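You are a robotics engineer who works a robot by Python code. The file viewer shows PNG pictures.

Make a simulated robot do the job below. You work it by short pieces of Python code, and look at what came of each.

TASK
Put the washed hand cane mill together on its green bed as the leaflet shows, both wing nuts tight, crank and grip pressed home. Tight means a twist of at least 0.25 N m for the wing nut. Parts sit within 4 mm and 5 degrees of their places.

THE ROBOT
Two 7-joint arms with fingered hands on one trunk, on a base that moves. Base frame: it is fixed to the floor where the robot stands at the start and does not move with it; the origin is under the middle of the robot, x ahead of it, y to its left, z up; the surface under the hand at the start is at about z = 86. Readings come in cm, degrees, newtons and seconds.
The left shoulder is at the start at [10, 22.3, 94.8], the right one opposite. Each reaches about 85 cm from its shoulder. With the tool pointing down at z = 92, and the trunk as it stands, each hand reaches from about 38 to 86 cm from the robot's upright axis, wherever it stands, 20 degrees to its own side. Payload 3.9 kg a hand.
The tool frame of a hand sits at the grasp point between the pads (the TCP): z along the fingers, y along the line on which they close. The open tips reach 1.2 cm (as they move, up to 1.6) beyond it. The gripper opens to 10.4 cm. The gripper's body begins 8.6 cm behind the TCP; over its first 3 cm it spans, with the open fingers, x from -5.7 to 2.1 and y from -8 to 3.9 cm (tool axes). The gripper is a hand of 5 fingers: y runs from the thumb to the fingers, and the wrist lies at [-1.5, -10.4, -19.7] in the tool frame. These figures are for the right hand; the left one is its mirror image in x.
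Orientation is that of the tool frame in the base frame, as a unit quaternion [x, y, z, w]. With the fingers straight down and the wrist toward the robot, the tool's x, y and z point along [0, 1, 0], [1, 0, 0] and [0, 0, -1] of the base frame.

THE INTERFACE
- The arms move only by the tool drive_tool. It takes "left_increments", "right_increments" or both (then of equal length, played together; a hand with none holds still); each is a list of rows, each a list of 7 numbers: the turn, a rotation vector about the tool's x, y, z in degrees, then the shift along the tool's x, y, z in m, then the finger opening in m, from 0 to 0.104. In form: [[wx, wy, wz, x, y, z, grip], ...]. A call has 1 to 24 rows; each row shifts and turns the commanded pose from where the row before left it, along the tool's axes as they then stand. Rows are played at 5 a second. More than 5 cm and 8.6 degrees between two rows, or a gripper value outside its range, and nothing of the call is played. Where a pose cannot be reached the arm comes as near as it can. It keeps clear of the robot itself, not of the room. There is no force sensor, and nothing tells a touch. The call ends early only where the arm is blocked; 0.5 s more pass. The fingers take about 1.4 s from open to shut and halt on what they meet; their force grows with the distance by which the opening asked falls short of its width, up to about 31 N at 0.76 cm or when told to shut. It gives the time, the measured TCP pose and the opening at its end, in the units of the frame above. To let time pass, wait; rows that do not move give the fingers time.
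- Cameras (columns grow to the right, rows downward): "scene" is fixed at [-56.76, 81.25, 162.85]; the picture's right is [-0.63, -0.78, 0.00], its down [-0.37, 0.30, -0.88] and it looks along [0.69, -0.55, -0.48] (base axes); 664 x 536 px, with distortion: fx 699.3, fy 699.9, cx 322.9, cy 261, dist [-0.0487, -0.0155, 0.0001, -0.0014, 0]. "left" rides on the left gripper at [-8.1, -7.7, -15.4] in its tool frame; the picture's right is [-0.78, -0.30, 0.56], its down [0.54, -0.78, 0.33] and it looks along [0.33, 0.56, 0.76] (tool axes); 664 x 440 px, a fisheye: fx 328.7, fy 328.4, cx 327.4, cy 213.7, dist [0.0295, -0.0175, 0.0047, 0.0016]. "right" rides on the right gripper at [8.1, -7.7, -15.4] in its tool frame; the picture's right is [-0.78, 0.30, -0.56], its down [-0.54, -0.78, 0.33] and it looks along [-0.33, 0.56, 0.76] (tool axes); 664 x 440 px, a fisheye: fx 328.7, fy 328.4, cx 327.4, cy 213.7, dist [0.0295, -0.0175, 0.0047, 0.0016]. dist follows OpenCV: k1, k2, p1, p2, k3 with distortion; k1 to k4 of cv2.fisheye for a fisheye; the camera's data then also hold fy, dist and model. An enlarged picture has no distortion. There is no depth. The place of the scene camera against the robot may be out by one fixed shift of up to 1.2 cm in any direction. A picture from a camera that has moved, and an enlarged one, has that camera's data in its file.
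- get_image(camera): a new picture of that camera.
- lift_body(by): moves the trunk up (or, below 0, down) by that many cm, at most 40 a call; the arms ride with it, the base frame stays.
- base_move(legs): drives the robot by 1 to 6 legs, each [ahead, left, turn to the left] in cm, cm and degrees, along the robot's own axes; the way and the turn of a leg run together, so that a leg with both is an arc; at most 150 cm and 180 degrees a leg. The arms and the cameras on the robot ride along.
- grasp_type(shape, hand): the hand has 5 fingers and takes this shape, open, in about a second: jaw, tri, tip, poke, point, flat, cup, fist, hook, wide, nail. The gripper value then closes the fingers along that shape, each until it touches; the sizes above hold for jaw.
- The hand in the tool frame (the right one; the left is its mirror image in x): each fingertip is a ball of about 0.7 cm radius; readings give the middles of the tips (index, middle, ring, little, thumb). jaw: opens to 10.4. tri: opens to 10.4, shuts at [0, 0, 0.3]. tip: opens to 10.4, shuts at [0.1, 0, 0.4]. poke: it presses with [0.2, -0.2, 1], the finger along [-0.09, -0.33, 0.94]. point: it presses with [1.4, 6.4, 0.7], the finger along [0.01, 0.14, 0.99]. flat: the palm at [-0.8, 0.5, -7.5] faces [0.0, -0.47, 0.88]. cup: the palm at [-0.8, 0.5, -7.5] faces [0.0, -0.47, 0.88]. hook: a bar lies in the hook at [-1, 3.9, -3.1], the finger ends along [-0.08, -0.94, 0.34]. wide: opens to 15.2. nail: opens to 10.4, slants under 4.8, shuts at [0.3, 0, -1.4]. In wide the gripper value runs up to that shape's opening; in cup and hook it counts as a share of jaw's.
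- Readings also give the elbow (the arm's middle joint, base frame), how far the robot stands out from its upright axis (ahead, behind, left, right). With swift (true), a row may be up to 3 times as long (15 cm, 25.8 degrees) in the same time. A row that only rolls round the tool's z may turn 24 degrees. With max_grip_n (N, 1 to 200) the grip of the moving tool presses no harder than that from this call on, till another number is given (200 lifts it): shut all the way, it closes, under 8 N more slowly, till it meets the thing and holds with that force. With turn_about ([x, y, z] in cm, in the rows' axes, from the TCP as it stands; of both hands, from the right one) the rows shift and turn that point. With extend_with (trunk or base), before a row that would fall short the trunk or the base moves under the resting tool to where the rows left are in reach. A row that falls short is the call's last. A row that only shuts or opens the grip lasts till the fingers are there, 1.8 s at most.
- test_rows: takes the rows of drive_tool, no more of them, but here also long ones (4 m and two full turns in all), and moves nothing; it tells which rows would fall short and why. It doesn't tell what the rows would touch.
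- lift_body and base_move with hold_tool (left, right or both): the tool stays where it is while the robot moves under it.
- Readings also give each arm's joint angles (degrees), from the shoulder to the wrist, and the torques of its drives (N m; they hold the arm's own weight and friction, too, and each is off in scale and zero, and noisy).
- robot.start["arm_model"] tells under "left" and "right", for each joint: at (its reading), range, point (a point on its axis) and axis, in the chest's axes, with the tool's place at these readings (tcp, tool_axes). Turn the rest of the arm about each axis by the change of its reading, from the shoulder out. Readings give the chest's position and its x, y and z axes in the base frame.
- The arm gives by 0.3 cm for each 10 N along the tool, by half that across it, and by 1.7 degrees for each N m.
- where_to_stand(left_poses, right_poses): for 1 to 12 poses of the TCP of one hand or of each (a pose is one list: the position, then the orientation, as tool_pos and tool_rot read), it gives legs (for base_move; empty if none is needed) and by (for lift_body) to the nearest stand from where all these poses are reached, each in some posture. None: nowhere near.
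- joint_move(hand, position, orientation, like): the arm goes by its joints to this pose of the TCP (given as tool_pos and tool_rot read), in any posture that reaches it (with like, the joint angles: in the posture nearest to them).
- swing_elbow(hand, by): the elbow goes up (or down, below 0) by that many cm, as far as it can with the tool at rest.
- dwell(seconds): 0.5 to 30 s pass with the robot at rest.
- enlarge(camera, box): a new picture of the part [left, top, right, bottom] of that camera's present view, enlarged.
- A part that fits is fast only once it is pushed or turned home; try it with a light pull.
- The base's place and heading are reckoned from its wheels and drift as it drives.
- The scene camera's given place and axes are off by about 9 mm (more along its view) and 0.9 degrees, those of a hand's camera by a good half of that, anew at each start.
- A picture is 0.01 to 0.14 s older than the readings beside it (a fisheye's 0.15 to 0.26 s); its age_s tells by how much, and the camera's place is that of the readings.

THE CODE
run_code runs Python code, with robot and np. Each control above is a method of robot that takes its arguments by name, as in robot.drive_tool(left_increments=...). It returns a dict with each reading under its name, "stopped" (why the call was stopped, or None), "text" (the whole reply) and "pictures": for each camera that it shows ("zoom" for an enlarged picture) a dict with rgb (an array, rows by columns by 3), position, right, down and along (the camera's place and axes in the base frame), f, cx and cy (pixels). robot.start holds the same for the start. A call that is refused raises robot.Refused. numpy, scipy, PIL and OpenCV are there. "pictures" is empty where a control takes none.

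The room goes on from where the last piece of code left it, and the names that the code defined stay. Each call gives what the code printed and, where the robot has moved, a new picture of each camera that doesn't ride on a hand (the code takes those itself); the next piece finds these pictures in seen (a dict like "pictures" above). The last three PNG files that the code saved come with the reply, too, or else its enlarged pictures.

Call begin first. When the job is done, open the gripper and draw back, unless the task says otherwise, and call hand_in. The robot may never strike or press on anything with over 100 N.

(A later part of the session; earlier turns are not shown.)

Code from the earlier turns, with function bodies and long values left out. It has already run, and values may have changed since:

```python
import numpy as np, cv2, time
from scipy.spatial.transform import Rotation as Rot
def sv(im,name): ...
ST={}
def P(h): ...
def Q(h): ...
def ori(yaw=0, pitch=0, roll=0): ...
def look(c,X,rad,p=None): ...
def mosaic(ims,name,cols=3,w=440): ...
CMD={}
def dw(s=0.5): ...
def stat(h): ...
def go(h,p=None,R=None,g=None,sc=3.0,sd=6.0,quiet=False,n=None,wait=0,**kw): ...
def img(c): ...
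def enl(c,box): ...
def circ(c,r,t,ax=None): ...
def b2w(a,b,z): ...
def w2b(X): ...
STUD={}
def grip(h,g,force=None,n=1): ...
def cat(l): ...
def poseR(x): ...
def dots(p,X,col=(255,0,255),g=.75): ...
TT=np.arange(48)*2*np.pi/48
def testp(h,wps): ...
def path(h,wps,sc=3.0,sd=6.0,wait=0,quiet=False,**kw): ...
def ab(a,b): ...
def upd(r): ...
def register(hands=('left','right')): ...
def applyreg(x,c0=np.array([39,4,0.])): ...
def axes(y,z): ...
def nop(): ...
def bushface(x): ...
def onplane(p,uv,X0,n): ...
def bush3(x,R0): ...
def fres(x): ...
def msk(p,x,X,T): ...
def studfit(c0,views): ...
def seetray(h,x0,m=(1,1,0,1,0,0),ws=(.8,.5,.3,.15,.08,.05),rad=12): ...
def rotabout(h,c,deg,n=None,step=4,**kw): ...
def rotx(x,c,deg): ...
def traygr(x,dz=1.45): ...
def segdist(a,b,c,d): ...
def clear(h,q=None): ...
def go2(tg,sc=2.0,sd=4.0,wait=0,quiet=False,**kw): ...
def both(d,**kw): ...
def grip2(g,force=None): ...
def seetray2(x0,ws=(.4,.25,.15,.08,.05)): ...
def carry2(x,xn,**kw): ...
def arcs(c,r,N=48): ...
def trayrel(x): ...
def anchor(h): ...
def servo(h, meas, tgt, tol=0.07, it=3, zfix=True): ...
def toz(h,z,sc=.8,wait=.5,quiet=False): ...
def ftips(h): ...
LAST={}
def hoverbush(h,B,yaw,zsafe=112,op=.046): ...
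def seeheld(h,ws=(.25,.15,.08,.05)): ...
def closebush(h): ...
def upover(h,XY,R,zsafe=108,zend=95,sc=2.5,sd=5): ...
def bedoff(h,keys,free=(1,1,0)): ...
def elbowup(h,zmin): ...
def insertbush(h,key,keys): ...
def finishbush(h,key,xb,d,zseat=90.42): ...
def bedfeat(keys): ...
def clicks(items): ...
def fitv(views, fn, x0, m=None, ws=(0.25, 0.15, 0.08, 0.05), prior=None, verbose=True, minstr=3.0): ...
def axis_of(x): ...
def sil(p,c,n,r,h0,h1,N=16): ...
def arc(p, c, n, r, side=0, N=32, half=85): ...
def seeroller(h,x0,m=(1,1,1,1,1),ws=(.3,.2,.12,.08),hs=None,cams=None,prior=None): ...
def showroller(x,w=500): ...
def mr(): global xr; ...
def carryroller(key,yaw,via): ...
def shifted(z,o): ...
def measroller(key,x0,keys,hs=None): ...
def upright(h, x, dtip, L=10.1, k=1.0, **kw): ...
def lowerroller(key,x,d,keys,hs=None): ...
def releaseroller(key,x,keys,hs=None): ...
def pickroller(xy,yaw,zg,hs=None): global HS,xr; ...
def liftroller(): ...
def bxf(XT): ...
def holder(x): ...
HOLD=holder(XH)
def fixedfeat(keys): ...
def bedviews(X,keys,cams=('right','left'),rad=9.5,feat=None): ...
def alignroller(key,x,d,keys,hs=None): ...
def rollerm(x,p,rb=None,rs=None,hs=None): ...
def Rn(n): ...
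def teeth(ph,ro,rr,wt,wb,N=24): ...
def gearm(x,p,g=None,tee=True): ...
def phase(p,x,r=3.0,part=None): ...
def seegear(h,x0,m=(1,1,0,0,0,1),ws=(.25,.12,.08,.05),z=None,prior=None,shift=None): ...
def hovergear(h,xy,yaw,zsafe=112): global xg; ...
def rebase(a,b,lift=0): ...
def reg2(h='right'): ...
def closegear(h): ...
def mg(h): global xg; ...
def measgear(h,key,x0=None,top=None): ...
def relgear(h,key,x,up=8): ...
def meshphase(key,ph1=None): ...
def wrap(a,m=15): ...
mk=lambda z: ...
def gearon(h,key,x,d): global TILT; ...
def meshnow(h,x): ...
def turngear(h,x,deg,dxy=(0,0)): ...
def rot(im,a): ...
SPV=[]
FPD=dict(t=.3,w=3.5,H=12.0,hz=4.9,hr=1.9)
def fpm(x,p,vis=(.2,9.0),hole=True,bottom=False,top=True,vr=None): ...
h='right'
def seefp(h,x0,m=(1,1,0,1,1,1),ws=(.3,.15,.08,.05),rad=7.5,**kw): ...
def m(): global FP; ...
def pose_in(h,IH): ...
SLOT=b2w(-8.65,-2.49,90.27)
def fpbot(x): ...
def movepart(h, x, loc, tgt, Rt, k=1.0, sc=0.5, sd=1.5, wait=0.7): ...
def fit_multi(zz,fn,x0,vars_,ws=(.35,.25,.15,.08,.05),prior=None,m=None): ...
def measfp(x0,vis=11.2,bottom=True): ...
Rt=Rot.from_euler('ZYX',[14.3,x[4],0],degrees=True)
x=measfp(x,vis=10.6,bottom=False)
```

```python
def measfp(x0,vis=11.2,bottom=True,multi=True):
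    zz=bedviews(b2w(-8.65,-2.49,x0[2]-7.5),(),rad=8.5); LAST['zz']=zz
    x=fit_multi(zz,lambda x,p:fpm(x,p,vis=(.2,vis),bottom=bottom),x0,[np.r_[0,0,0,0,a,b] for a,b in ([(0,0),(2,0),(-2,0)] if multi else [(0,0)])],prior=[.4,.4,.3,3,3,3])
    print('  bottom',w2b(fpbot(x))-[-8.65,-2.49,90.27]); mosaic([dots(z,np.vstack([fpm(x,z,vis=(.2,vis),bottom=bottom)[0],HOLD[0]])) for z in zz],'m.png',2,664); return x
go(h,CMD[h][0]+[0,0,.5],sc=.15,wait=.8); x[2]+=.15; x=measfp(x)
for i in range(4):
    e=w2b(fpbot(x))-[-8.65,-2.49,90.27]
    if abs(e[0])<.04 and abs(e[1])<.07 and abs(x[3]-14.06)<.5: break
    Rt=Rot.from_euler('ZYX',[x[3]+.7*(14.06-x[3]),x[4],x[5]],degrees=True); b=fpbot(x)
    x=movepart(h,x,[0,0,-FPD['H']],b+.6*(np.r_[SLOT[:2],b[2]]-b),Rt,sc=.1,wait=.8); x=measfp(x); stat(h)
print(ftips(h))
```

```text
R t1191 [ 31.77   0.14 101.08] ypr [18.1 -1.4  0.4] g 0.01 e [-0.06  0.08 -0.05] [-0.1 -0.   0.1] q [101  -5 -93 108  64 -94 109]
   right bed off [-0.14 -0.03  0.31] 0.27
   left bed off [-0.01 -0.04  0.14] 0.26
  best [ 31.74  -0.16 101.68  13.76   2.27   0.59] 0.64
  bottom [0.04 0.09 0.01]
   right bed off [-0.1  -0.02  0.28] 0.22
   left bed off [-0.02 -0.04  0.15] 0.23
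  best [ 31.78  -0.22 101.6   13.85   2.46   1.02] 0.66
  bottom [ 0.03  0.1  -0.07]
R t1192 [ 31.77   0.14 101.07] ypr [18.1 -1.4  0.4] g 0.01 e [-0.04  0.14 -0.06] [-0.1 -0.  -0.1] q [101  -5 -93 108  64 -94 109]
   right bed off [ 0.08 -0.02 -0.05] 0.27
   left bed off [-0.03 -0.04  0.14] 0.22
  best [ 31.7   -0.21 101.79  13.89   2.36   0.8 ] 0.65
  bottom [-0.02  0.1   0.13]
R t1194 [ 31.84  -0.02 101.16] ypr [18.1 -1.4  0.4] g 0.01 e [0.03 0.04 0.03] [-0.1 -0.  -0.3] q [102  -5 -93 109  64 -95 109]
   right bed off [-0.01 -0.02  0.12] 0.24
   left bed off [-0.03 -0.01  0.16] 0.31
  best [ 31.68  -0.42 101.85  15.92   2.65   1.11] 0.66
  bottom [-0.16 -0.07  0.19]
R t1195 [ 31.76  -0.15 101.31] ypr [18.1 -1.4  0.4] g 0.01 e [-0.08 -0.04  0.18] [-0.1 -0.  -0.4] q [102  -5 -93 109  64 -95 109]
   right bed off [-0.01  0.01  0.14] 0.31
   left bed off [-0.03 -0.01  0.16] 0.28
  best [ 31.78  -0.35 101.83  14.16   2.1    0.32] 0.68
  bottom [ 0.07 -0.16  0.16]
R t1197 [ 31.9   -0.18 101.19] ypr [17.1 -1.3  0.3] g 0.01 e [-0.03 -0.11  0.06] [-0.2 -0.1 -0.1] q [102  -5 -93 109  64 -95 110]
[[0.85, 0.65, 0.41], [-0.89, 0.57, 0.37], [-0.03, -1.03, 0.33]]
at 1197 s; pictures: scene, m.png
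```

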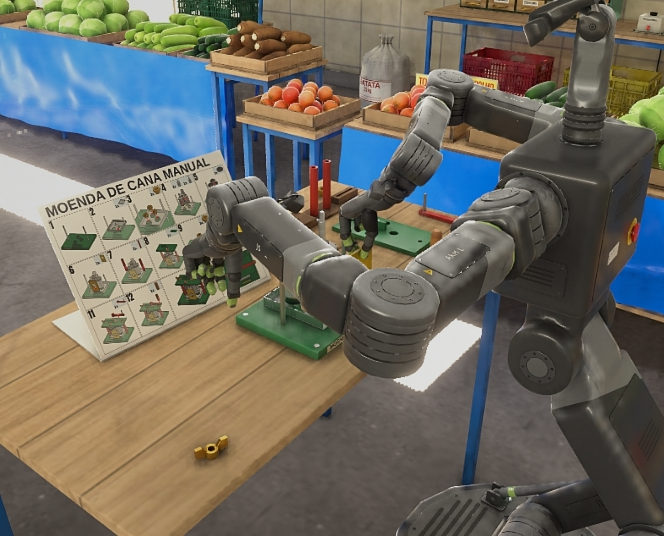

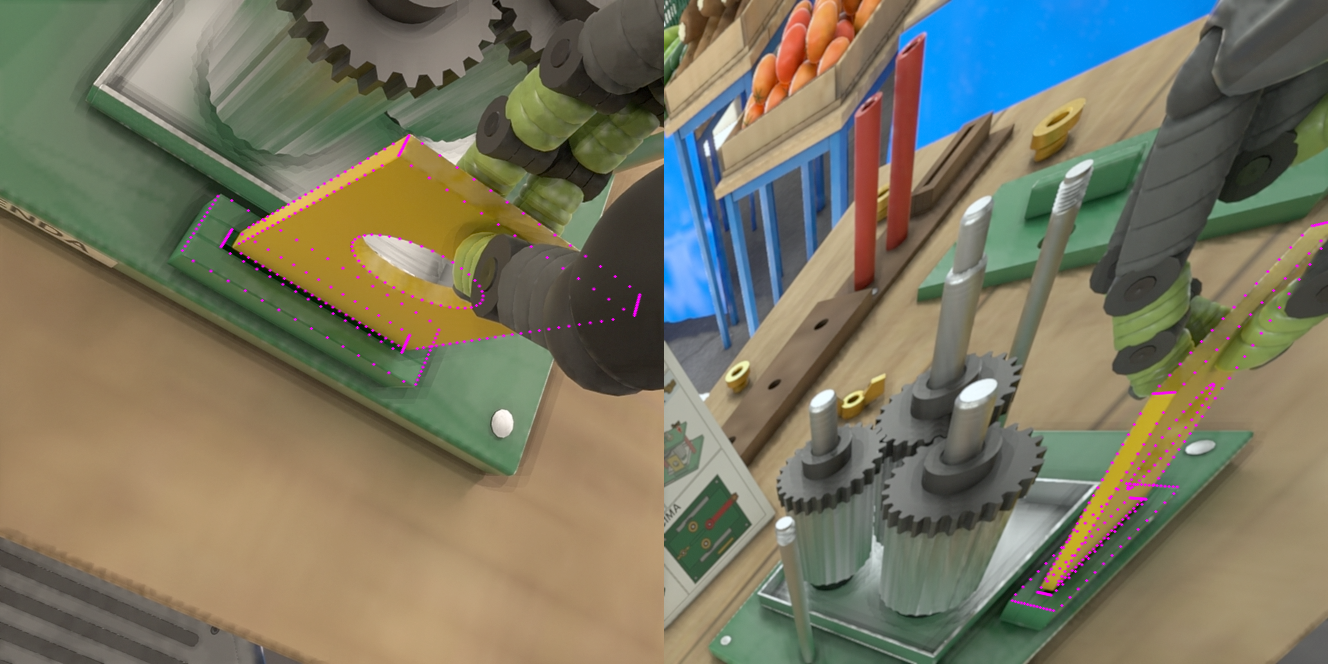

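```python
LC=np.array([0,FPD['w'],-FPD['H']])
def corner(x,s=1): return w2b(x[:3]+poseR(x).apply(LC*[1,s,1]))-[-8.65,-2.49,90.27]
go(h,CMD[h][0]+[0,0,.3],sc=.15,wait=.5,quiet=True); x[2]+=.3
x=movepart(h,x,LC,b2w(-8.65,-2.49+3.2,90.27+.15),Rot.from_euler('ZYX',[14.06,x[4],-4.5],degrees=True),sc=.15,sd=.7,wait=.8); x=measfp(x); print(corner(x),corner(x,-1))
for i in range(4):
    e=corner(x)
    if abs(e[0])<.045 and e[1]<3.42: break
    x=movepart(h,x,LC,b2w(-8.65+.4*e[0],-2.49+(e[1]+3.2)/2,90.27+.12),None,sc=.1,wait=.8); x=measfp(x); print(corner(x),corner(x,-1))
print(ftips(h))
```

```text
right bed off [-0.04 -0.12  0.16] 0.31
   left bed off [-0.04 -0.    0.16] 0.28
  best [ 31.52   0.51 102.12  13.91   2.12  -3.74] 0.69
  bottom [ 0.02 -0.07  0.47]
[0.03 3.38 0.25] [ 0.02 -3.51  0.7 ]
[[0.85, 0.65, 0.41], [-0.89, 0.57, 0.37], [-0.03, -1.03, 0.33]]
at 1200 s; pictures: scene, m.png
```

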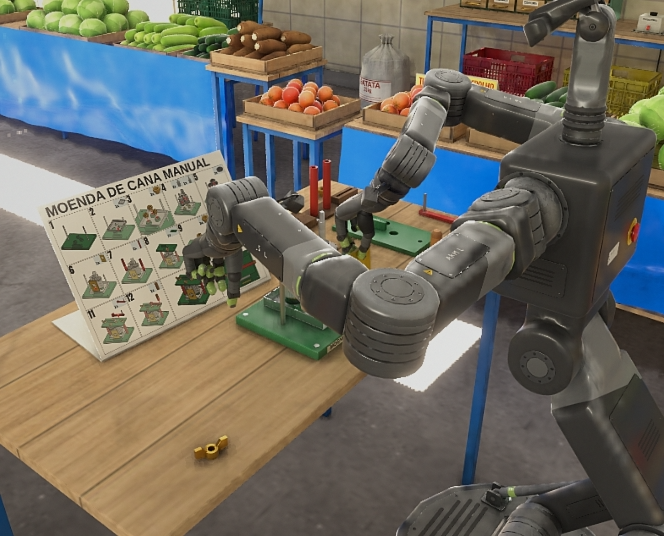

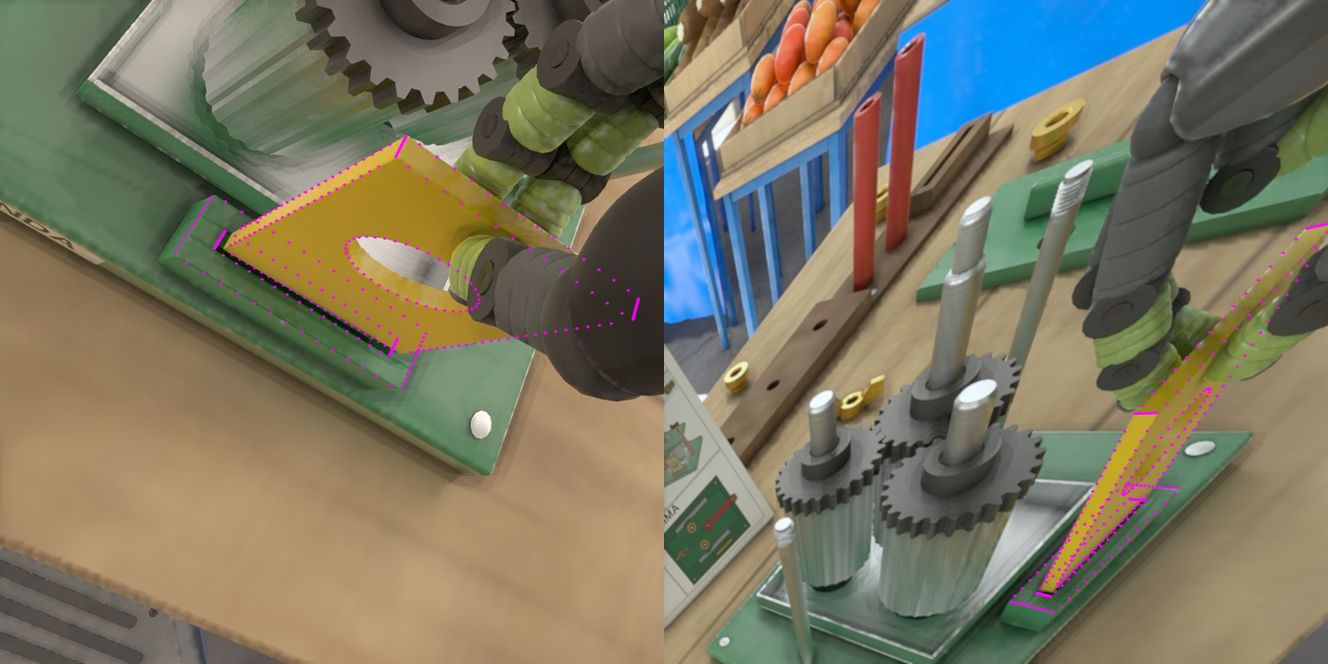

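```python
go(h,CMD[h][0]+[-.03,0,-.6],sc=.12,wait=.8); x[2]-=.6; x=measfp(x,vis=10.6,bottom=False); print(corner(x),corner(x,-1),ftips(h))
```

```text
R t1203 [ 31.66   0.69 100.64] ypr [16.9 -1.6 -4.2] g 0.02 e [ 0.03 -0.02 -0.1 ] [ 0.1  0.  -0.1] q [102  -9 -94 104  66 -98 107]
   right bed off [ 0.02 -0.05  0.05] 0.29
   left bed off [-0.02 -0.04  0.15] 0.26
  best [ 31.48   0.6  101.44  12.86   2.24  -3.66] 0.65
  bottom [-0.03  0.05 -0.21]
[ 0.04  3.5  -0.43] [-0.09 -3.39  0.01] [[0.85, 0.65, 0.41], [-0.89, 0.57, 0.37], [0.01, -1.04, 0.34]]
at 1203 s; pictures: scene, m.png
```

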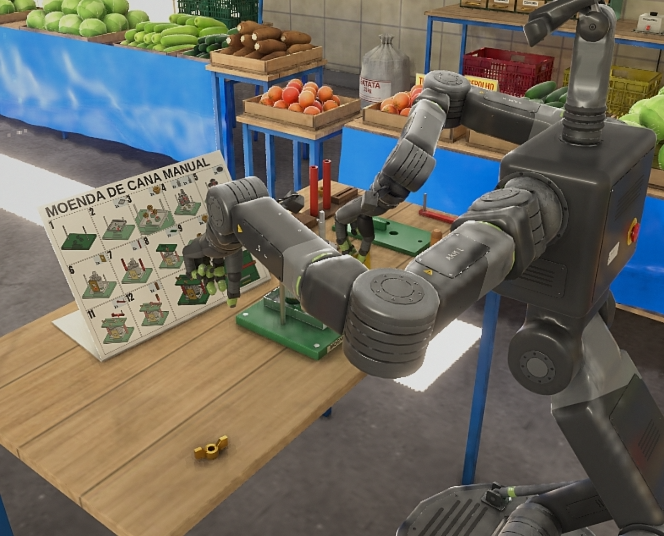

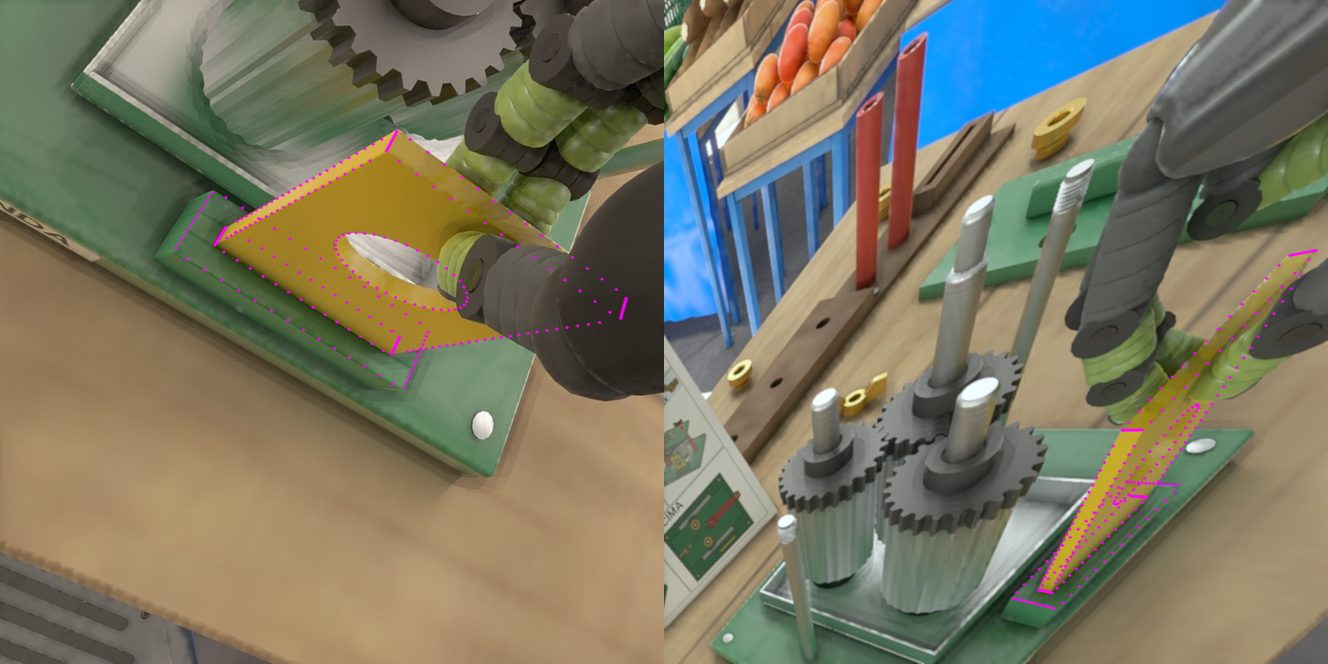

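```python
x=movepart(h,x,LC,b2w(-8.65,-2.49+3.47,90.27-.45),Rot.from_euler('ZYX',[14.1,.6,-.3],degrees=True),sc=.1,sd=.5,wait=.8); x=measfp(x,vis=10.6,bottom=False); print(corner(x),corner(x,-1),ftips(h)); stat(h)
```

```text
right bed off [-0.01 -0.13  0.05] 0.26
   left bed off [ 0.   -0.04  0.14] 0.25
  best [ 31.41  -0.11 101.23  13.14   1.21  -0.45] 0.69
  bottom [-0.05  0.01 -0.45]
[ 0.01  3.46 -0.48] [-0.1  -3.44 -0.42] [[0.85, 0.65, 0.41], [-0.89, 0.57, 0.37], [0.01, -1.04, 0.34]]
R t1206 [ 31.44   0.07 100.57] ypr [18.1  0.4 -1.3] g 0.09 e [-0.07  0.06  0.02] [-0.2 -0.2 -0.2] q [101  -7 -94 109  63 -96 110]
at 1206 s; pictures: scene, m.png
```

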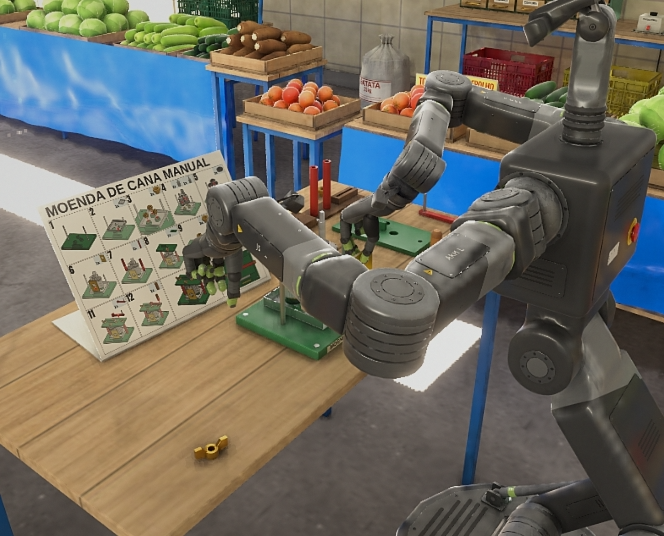

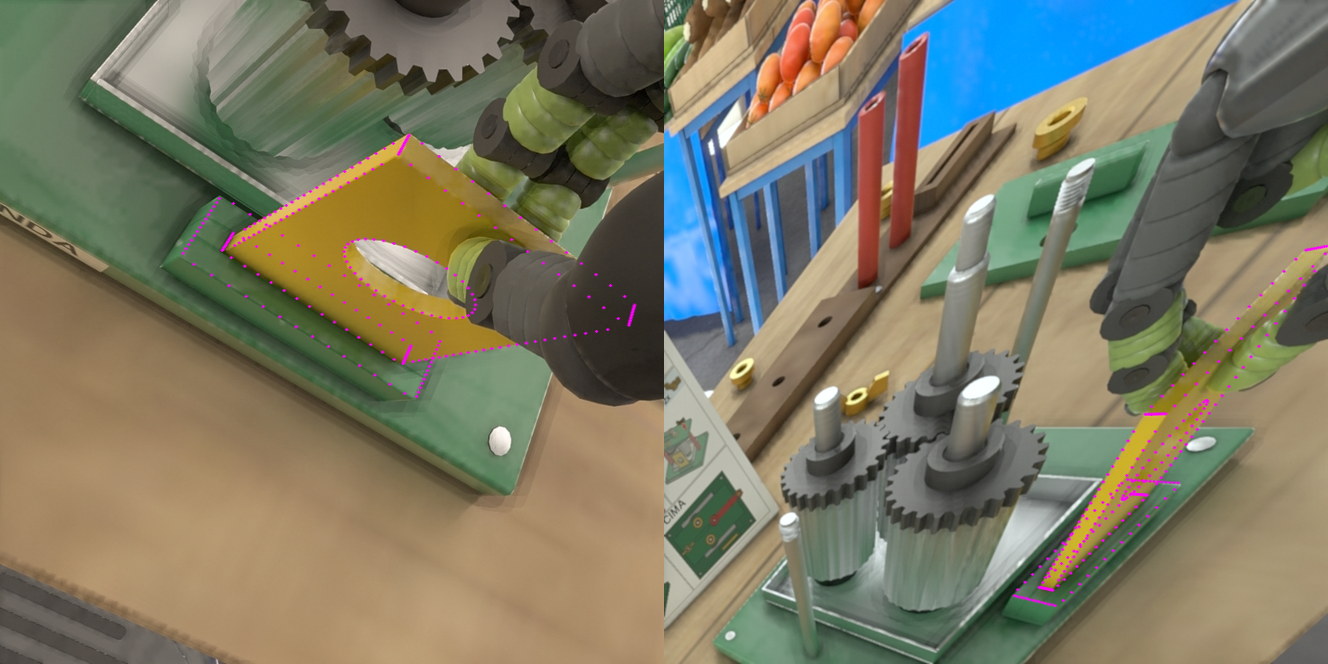

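```python
go(h,CMD[h][0]+[-.12,-.05,-1.0],sc=.15,wait=.6); x[2]-=1.0; x=measfp(x,vis=9.6,bottom=False)
if fpbot(x)[2]<89.0:
    go(h,CMD[h][0]+[0,0,-.8],sc=.12,wait=.6); x[2]-=.75; x=measfp(x,vis=8.9,bottom=False); print(ftips(h))
```

```text
R t1208 [31.5   0.01 99.64] ypr [18.1  0.4 -1.3] g 0.03 e [0.11 0.05 0.09] [-0.2 -0.2 -0.2] q [ 98  -7 -94 109  60 -98 110]
   right bed off [ 0.14 -0.25 -0.17] 0.26
   left bed off [-0.   -0.04  0.14] 0.28
  best [ 31.23  -0.06 100.33  13.44   0.43  -0.49] 0.62
  bottom [-0.06  0.1  -1.35]
R t1210 [31.57 -0.09 98.87] ypr [18.1  0.4 -1.3] g 0.03 e [ 0.18 -0.05  0.12] [-0.2 -0.2 -0.2] q [ 98  -7 -94 109  60 -98 110]
   right bed off [ 0.07 -0.15 -0.21] 0.22
   left bed off [-0.01 -0.05  0.14] 0.24
  best [31.29 -0.12 99.77 13.28  0.86 -0.06] 0.59
  bottom [-0.1  0.1 -1.9]
[[0.94, 0.63, 0.4], [-0.89, 0.57, 0.37], [0.01, -1.04, 0.34]]
at 1210 s; pictures: scene, m.png
```

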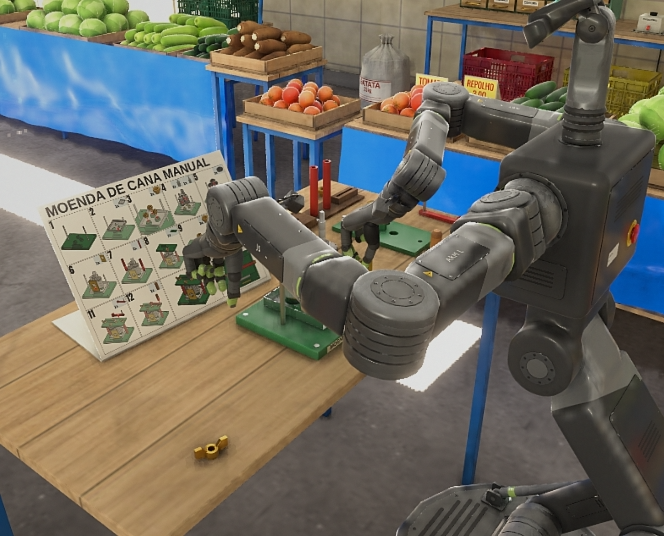

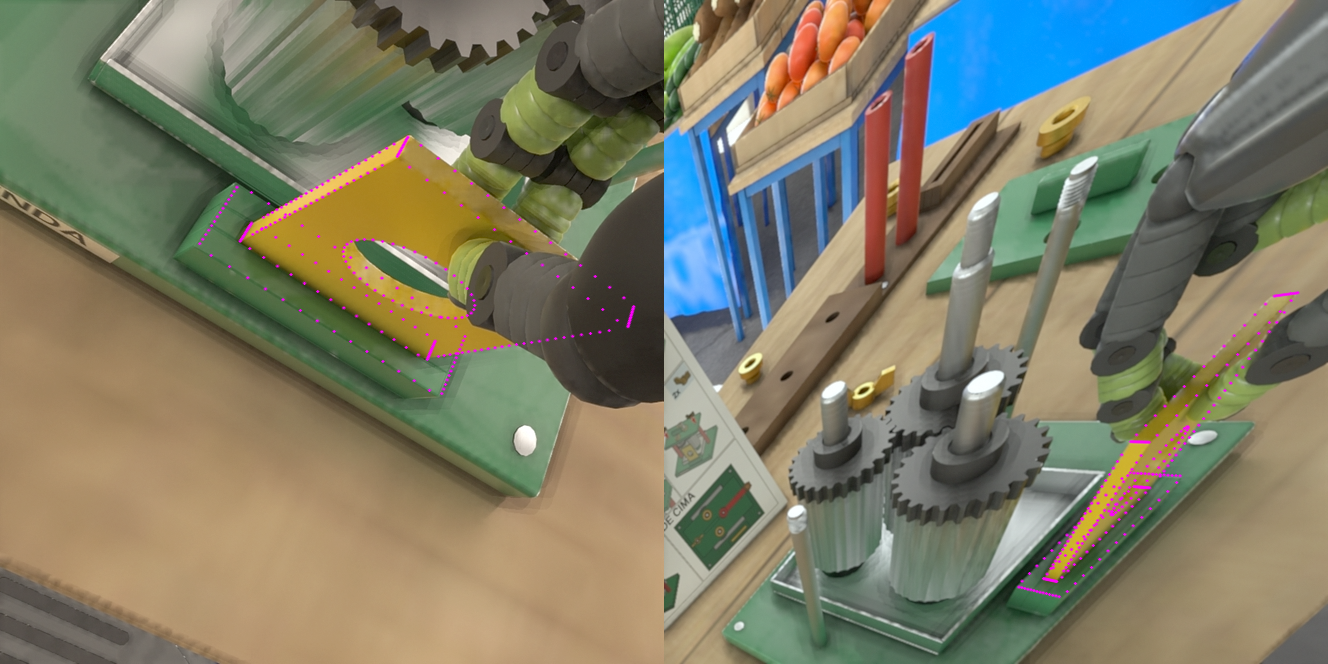

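```python
go(h,CMD[h][0]+[-.08,0,-.15],sc=.1,wait=.5)
grip(h,.024,force=200); dw(); go(h,CMD[h][0]+[0,0,6],sc=1,wait=.6); x[2]=99.55; x=measfp(x,vis=8.9,bottom=False); FPfin=x.copy()
```

```text
R t1212 [31.39 -0.05 98.95] ypr [18.1  0.5 -1.2] g 0.04 e [ 0.08 -0.01  0.35] [-0.1 -0.3 -0.2] q [ 98  -7 -94 109  60 -98 110]
R t1216 [ 31.26  -0.14 104.77] ypr [18.1  0.4 -1.3] g 2.5 e [-0.05 -0.1   0.17] [-0.2 -0.2 -0.2] q [106  -6 -89 109  68 -98 108]
   right bed off [ 0.12 -0.05 -0.04] 0.22
   left bed off [-0.04 -0.02  0.15] 0.27
  best [31.24 -0.2  99.71 14.42  0.11  0.03] 0.67
  bottom [-0.02  0.06 -1.97]
at 1216 s; pictures: scene, m.png
```

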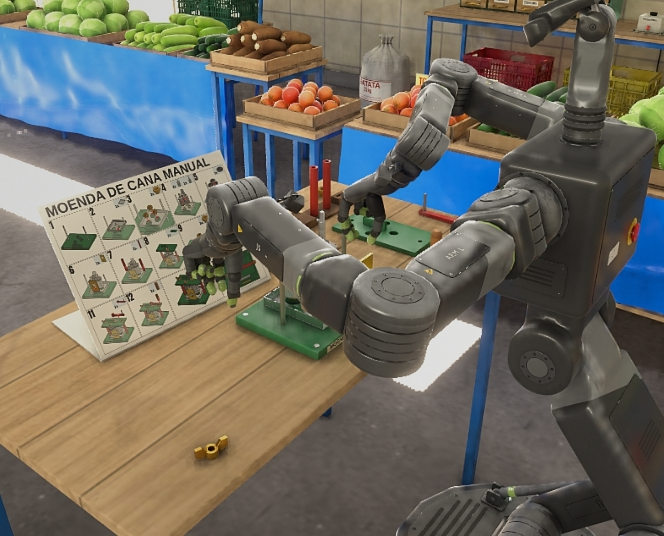

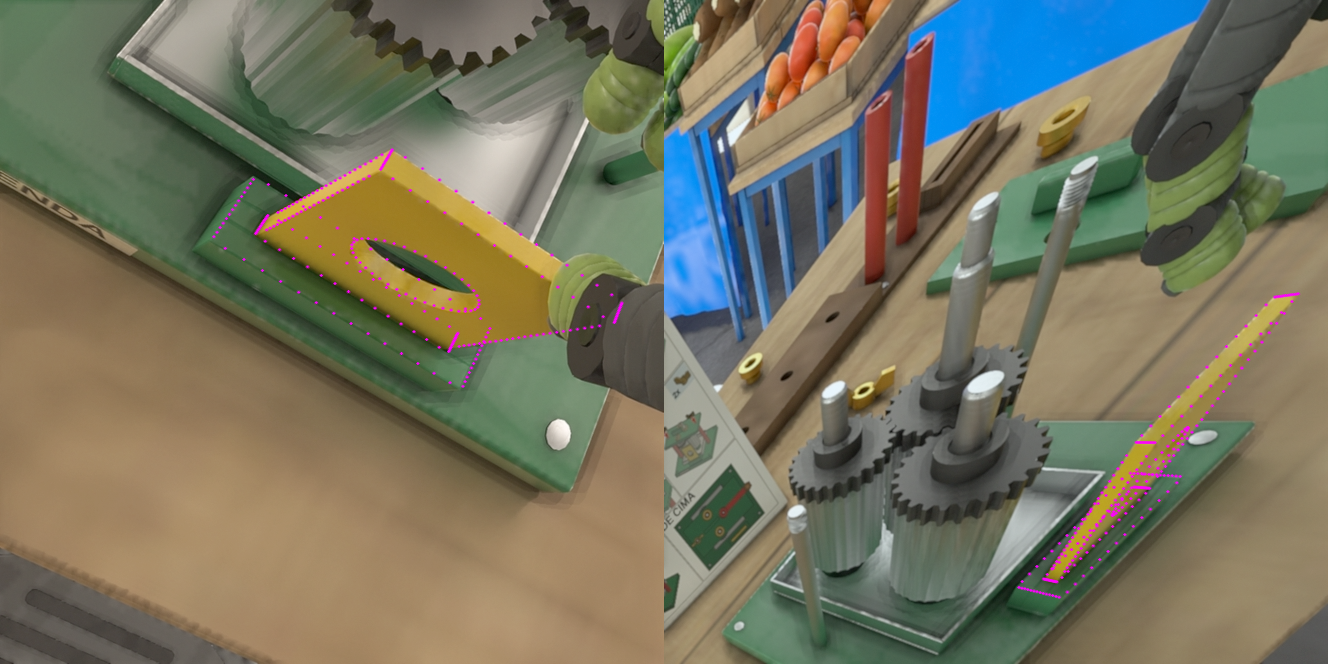

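```python
SPD=dict(r=1.0,ri=.68,L=13.3)
def spm(x,p,h0=.3,h1=12.8,top=True,bot=False,r=None,L=None):
    # x: top centre, tilts
    c=np.array(x[:3]); n=axis_of(x); r=r or SPD['r']; L=L or SPD['L']; l=[sil(p,c,n,r,-h1,-h0,30)]
    if top: l+=[circ(c,r,TT[::2],n)]
    if bot: l+=[arc(p,c-n*L,n,r,-1,14)]
    return cat(l)
SP={}
for k,c in (('a',[75.57,-23.82,100.33]),('b',[76.82,-29.1,100.42])):
    for side in (1,-1):
        x=fitv(SPV,lambda x,p:cat([spm(x,p,r=x[5]),arc(p,x[:3]-axis_of(x)*x[6],axis_of(x),x[5],side,14)]),np.r_[c,0,0,1.0,13.3],ws=(.35,.2,.12,.08,.05),prior=[.4,.4,.4,2,2,.2,.5])
        SP[k,side]=x
x=SP['a',1]
mosaic([dots(z,np.vstack([spm(SP[k,1],z,r=SP[k,1][5])[0] for k in 'ab']+[arc(z,x[:3]-axis_of(x)*x[6],axis_of(x),x[5],1,14)[0]])) for z in SPV],'m.png',2,664)
```

```text
fit [75.37, -23.98, 100.79, 2.51, 1.85, 0.98, 13.19] inl 0.51 med 0.017
fit [75.17, -24.11, 101.01, 0.54, 0.32, 1.0, 12.47] inl 0.64 med 0.011
fit [76.7, -29.14, 100.62, 0.11, -0.01, 1.01, 13.22] inl 0.75 med 0.005
fit [76.69, -29.14, 100.62, 0.06, -0.01, 1.01, 12.91] inl 0.77 med 0.005
at 1216 s; pictures: m.png
```

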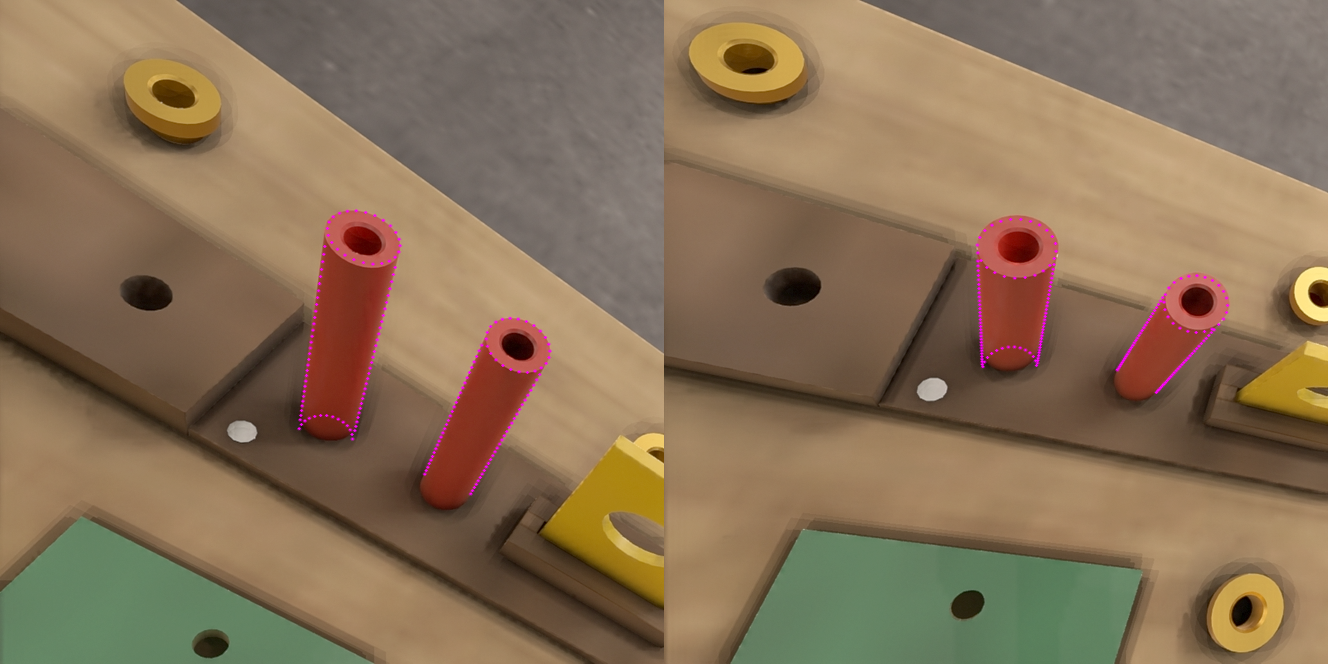

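```python
h='right'; S=np.array([76.69,-29.14,100.65]); R=ori(10)
grip(h,.040,force=200)
path(h,[(np.r_[CMD[h][0][:2],111],ori(18)),(np.r_[ab(31,-20),112],ori(18)),(np.r_[ab(52,-42),110],R),(np.r_[S[:2],108],R),(np.r_[S[:2],103],R)],sc=2.5,wait=.6)
def seesp(h,x0,m=(1,1,0,0,0),ws=(.35,.2,.12,.08,.05),**kw):
    z=look(h,np.array(x0[:3])-[0,0,4],7); LAST['z']=z
    return fitv([z],lambda x,p:spm(x,p,**kw),x0,m,ws=ws,prior=[.4,.4,.3,2,2])
xs=seesp(h,np.r_[S,0,0],(1,1,1,1,1)); print(Q(h).inv().apply(xs[:3]-P(h))); sv(dots(LAST['z'],spm(xs,LAST['z'])[0]),'m.png')
```

```text
R t1227 [ 76.57 -29.28 103.01] ypr [10.  -0.2 -0.1] g 3.96 e [-0.12 -0.14  0.01] [-0.1  0.2 -0. ] q [ 97  29 -93  52  76 -60  32]
fit [76.71, -28.76, 100.78, 0.44, -0.18] inl 0.99 med 0.004
[0.49 0.24 2.23]
at 1227 s; pictures: scene, m.png
```

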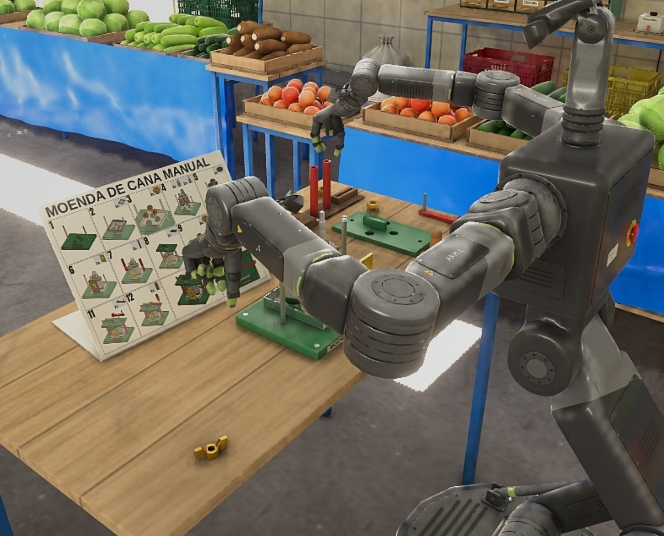

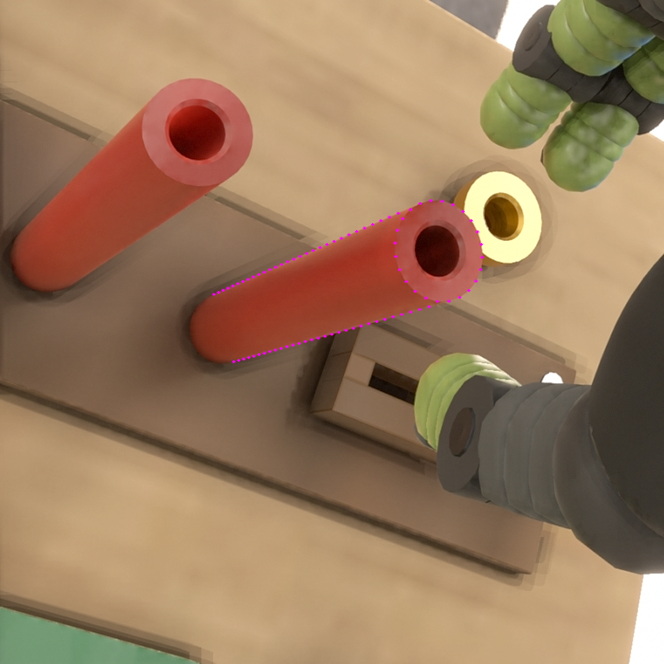

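```python
def grabsp(h,xs,depth=1.4):
    go(h,np.r_[CMD[h][0][:2]+(xs[:2]-P(h)[:2])*.9,CMD[h][0][2]-.8],sc=.8,wait=.5,quiet=True)
    toz(h,xs[2]-depth,sc=.6)
    st={'x':xs}
    def m():
        st['x']=seesp(h,st['x'],(1,1,0,0,0)); return st['x'][:3]
    servo(h,m,[0,0.05],tol=.1,it=2)
    grip(h,.014,force=4); dw(); grip(h,.012,force=10); dw(); print(ST[h+'_grip_width'],ftips(h))
    x=seesp(h,st['x'],(1,1,1,1,1)); print('in hand',Q(h).inv().apply(x[:3]-P(h))); return x
xs[2]=100.72; xs=grabsp(h,xs)
go(h,CMD[h][0]+[0,0,2],sc=.5,wait=.5); xs=seesp(h,xs+[0,0,2,0,0],(1,1,1,1,1)); print('in hand',Q(h).inv().apply(xs[:3]-P(h)),ftips(h))
sv(dots(LAST['z'],spm(xs,LAST['z'])[0]),'m.png')
```

```text
R t1231 [ 76.83 -29.06  99.11] ypr [10.  -0.2 -0.1] g 3.96 e [ 0.01 -0.39  0.01] [-0.1  0.2 -0. ] q [ 93  28 -93  52  74 -57  33]
fit [76.53, -28.69, 100.72, 0.44, -0.18] inl 0.95 med 0.010
  servo [ 0.42 -0.29]
fit [76.72, -28.73, 100.72, 0.44, -0.18] inl 0.99 med 0.005
  servo [-0.22  0.31]
fit [76.55, -28.66, 100.72, 0.44, -0.18] inl 0.98 med 0.006
  servo [-0.   -0.28]
1.31 [[0.93, 1.11, 0.4], [-0.87, 1.34, 0.38], [-0.08, -1.51, 0.3]]
fit [76.3, -28.66, 100.74, -0.43, -0.21] inl 0.89 med 0.004
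in hand [ 0.   -0.52 -1.5 ]
R t1239 [ 76.74 -28.67 101.13] ypr [10.  -0.2 -0.1] g 1.29 e [-0.06 -0.18  0.03] [-0.1  0.2 -0. ] q [ 96  28 -94  51  76 -58  32]
fit [76.43, -28.66, 102.58, -0.71, -0.28] inl 0.88 med 0.003
in hand [ 0.07 -0.32 -1.45] [[0.95, 1.03, 0.27], [-0.84, 1.44, 0.38], [-0.04, -1.58, 0.35]]
at 1239 s; pictures: scene, m.png
```

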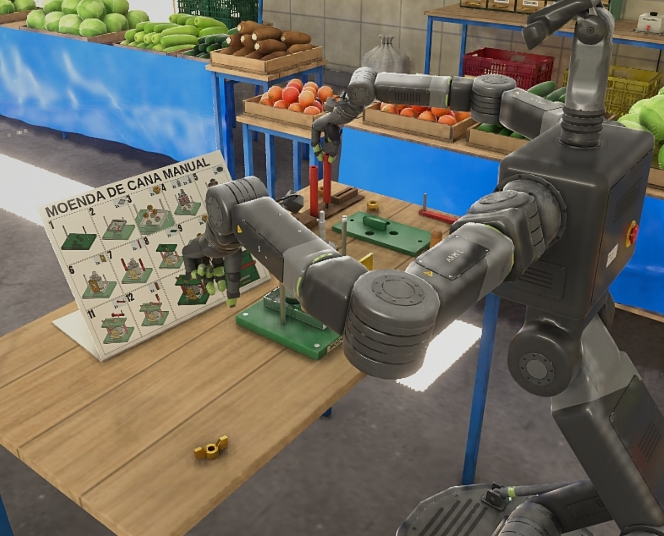

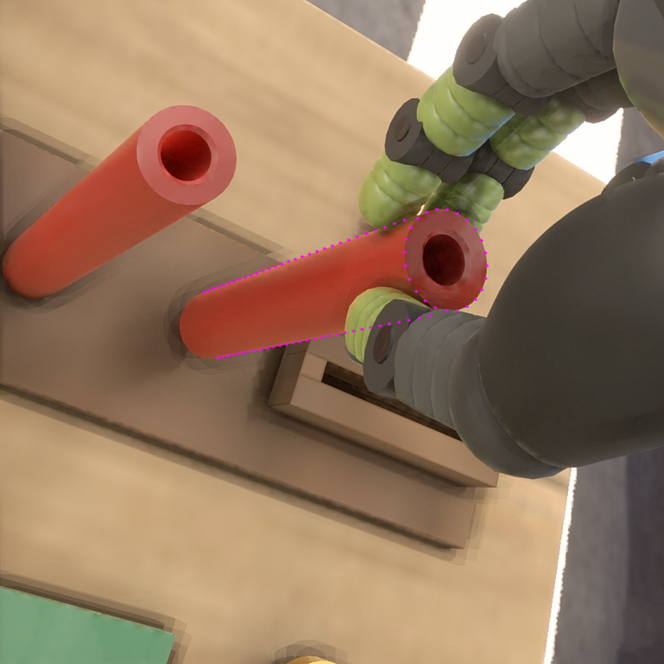

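```python
go(h,CMD[h][0]+[0.1,0,3],sc=.6,wait=.5); xs=seesp(h,xs+[0,0,3,0,0],(1,1,1,1,1)); a=LAST['z']['rgb']
b=look('left',[76.6,-28.8,91],6); c=enl('scene',[295,150,365,230])
mosaic([a,b['rgb'],c['rgb']],'m.png',3,480); print('in hand',Q(h).inv().apply(xs[:3]-P(h)),ftips(h))
```

```text
R t1241 [ 76.73 -28.51 104.26] ypr [10.  -0.2 -0.1] g 1.3 e [-0.17 -0.02  0.16] [-0.1  0.2 -0. ] q [ 98  27 -93  50  77 -61  30]
fit [76.46, -28.66, 105.51, -0.66, -0.94] inl 0.86 med 0.004
Traceback (most recent call last):
  File "code162", line 3, in <module>
    mosaic([a,b['rgb'],c['rgb']],'m.png',3,480); print('in hand',Q(h).inv().apply(xs[:3]-P(h)),ftips(h))
              ~^^^^^^^
TypeError: 'NoneType' object is not subscriptable
at 1241 s; pictures: scene, 2498_zoom.png, 2500_zoom.png
```

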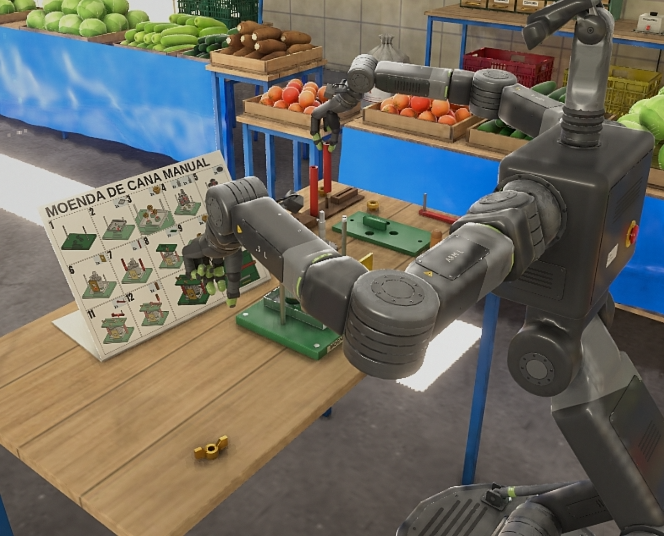

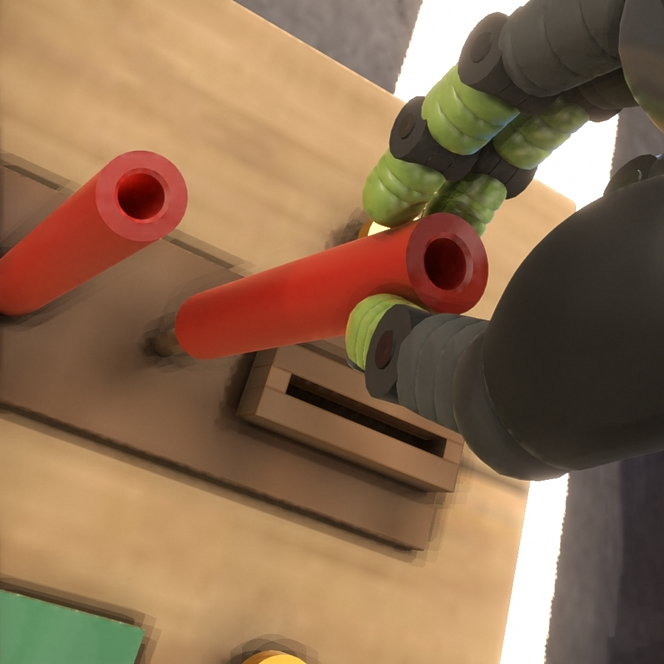

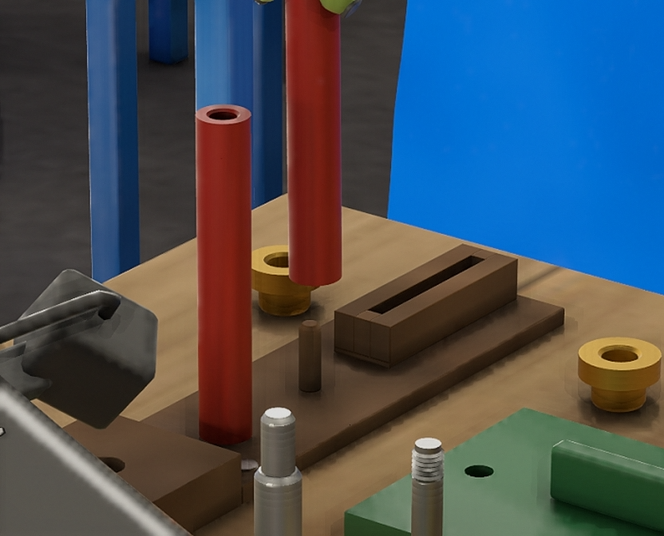

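```python
grip(h,.007,force=10); dw(); print(ST[h+'_grip_width'],ftips(h))
path('left',[(np.r_[ab(38,25),106],ori(-25))],wait=.5)
R=ori(35)
path(h,[(np.r_[CMD[h][0][:2]+[-3,-.7],106],CMD[h][1]),(np.r_[ab(58,-46),112],ori(14)),(np.r_[ab(46,-34),122],ori(25)),(np.r_[ab(42,-10),122.5],R),(np.r_[STUD['L'][:2],121],R)],sc=2.2,wait=.7)
xs=seesp(h,np.r_[P(h)+Q(h).apply([0.05,-.3,-1.3]),0,0],(1,1,1,1,1),ws=(.5,.35,.2,.12,.08,.05)); print('in hand',Q(h).inv().apply(xs[:3]-P(h)),ftips(h))
mosaic([dots(LAST['z'],spm(xs,LAST['z'])[0]),img('left')['rgb']],'m.png',2,664)
```

```text
1.24 [[0.88, 1.04, 0.28], [-0.89, 1.37, 0.43], [0.09, -1.47, 0.25]]
L t1244 [ 30.69  33.64 106.1 ] ypr [-25.1   0.   -0.2] g 3.76 e [-0.09  0.16  0.1 ] [-0.2  0.  -0.1] q [ 74  90 -58  95 112 -72 -34]
Traceback (most recent call last):
  File "code163", line 4, in <module>
    path(h,[(np.r_[CMD[h][0][:2]+[-3,-.7],106],CMD[h][1]),(np.r_[ab(58,-46),112],ori(14)),(np.r_[ab(46,-34),122],ori(25)),(np.r_[ab(42,-10),122.5],R),(np.r_[STUD['L'][:2],121],R)],sc=2.2,wait=.7)
    ~~~~^^^^^^^^^^^^^^^^^^^^^^^^^^^^^^^^^^^^^^^^^^^^^^^^^^^^^^^^^^^^^^^^^^^^^^^^^^^^^^^^^^^^^^^^^^^^^^^^^^^^^^^^^^^^^^^^^^^^^^^^^^^^^^^^^^^^^^^^^^^^^^^^^^^^^^^^^^^^^^^^^^^^^^^^^^^^^^^^^^^^^^^^^^^
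RuntimeError: right hand would fall short: row 5 (row 5: the arm would meet the robot's body; short by 1.0 cm and 0.0 degrees; the last pose is in reach with the trunk moved by 5.0 cm; with extend_with the robot looks for a place from which the rows are in reach)
at 1244 s; pictures: scene
```

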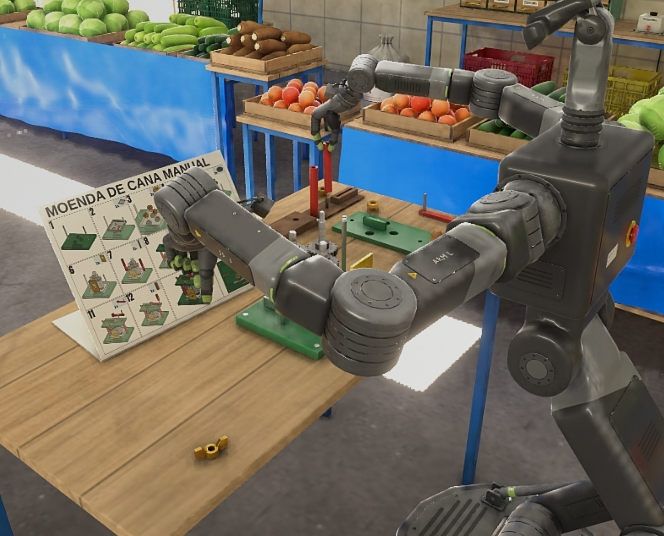

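```python
def tryp(h,wps):
    try: r=testp(h,wps); return r
    except Exception as e: return 'ERR '+str(e)[:200]
base=[(np.r_[CMD[h][0][:2]+[-3,-.7],106],CMD[h][1]),(np.r_[ab(58,-46),112],ori(14)),(np.r_[ab(46,-34),121.5],ori(30))]
for y in (50,65,80,95):
    R=ori(y); print(y,tryp(h,base+[(np.r_[ab(42,-12),121.5],R),(np.r_[STUD['L'][:2],120],R),(np.r_[STUD['L'][:2],100],R)]))
for y in (20,40,60):
    R=ori(y); print(y,tryp(h,base+[(np.r_[STUD['R'][:2],120],R),(np.r_[STUD['R'][:2],100],R)]))
print(ST['trunk travel left (down, up)']); nop()
```

```text
50 every row is in reach
65 every row is in reach
80 every row is in reach
95 every row is in reach
20 every row is in reach
40 every row is in reach
60 every row is in reach
[-30.1, 9.0]
at 1244 s; pictures: scene, n.png
```

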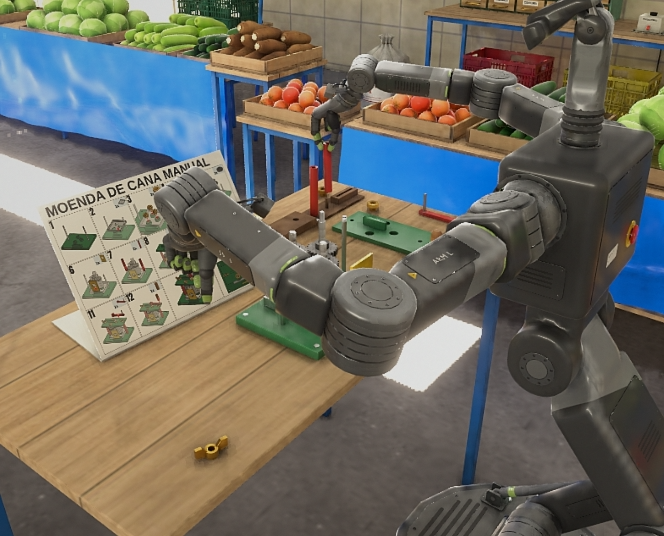

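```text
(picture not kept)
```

```python
R=ori(55)
path(h,base+[(np.r_[ab(42,-12),121.5],R),(np.r_[STUD['L'][:2],121],R),(np.r_[STUD['L'][:2],117.8],R)],sc=2.2,wait=.7)
xs=seesp(h,np.r_[P(h)+Q(h).apply([0.05,-.3,-1.3]),0,0],(1,1,1,1,1),ws=(.5,.35,.2,.12,.08,.05)); print('in hand',Q(h).inv().apply(xs[:3]-P(h)),ftips(h))
zl=look('left',np.r_[STUD['L'][:2],106],6)
mosaic([dots(LAST['z'],spm(xs,LAST['z'])[0]),dots(zl,spm(xs,zl,bot=True)[0])],'m.png',2,664)
```

```text
R t1256 [ 37.57  14.28 117.85] ypr [54.5  0.2  0.1] g 1.13 e [0.14 0.12 0.05] [ 0.2 -0.1 -0.5] q [119 -16 -87  63  91 -69  43]
fit [37.46, 13.87, 119.24, -0.53, -0.61] inl 0.81 med 0.003
in hand [-0.15 -0.4  -1.39] [[0.8, 0.86, 0.34], [-0.98, 1.31, 0.41], [-0.11, -1.56, 0.22]]
at 1256 s; pictures: scene, m.png
```

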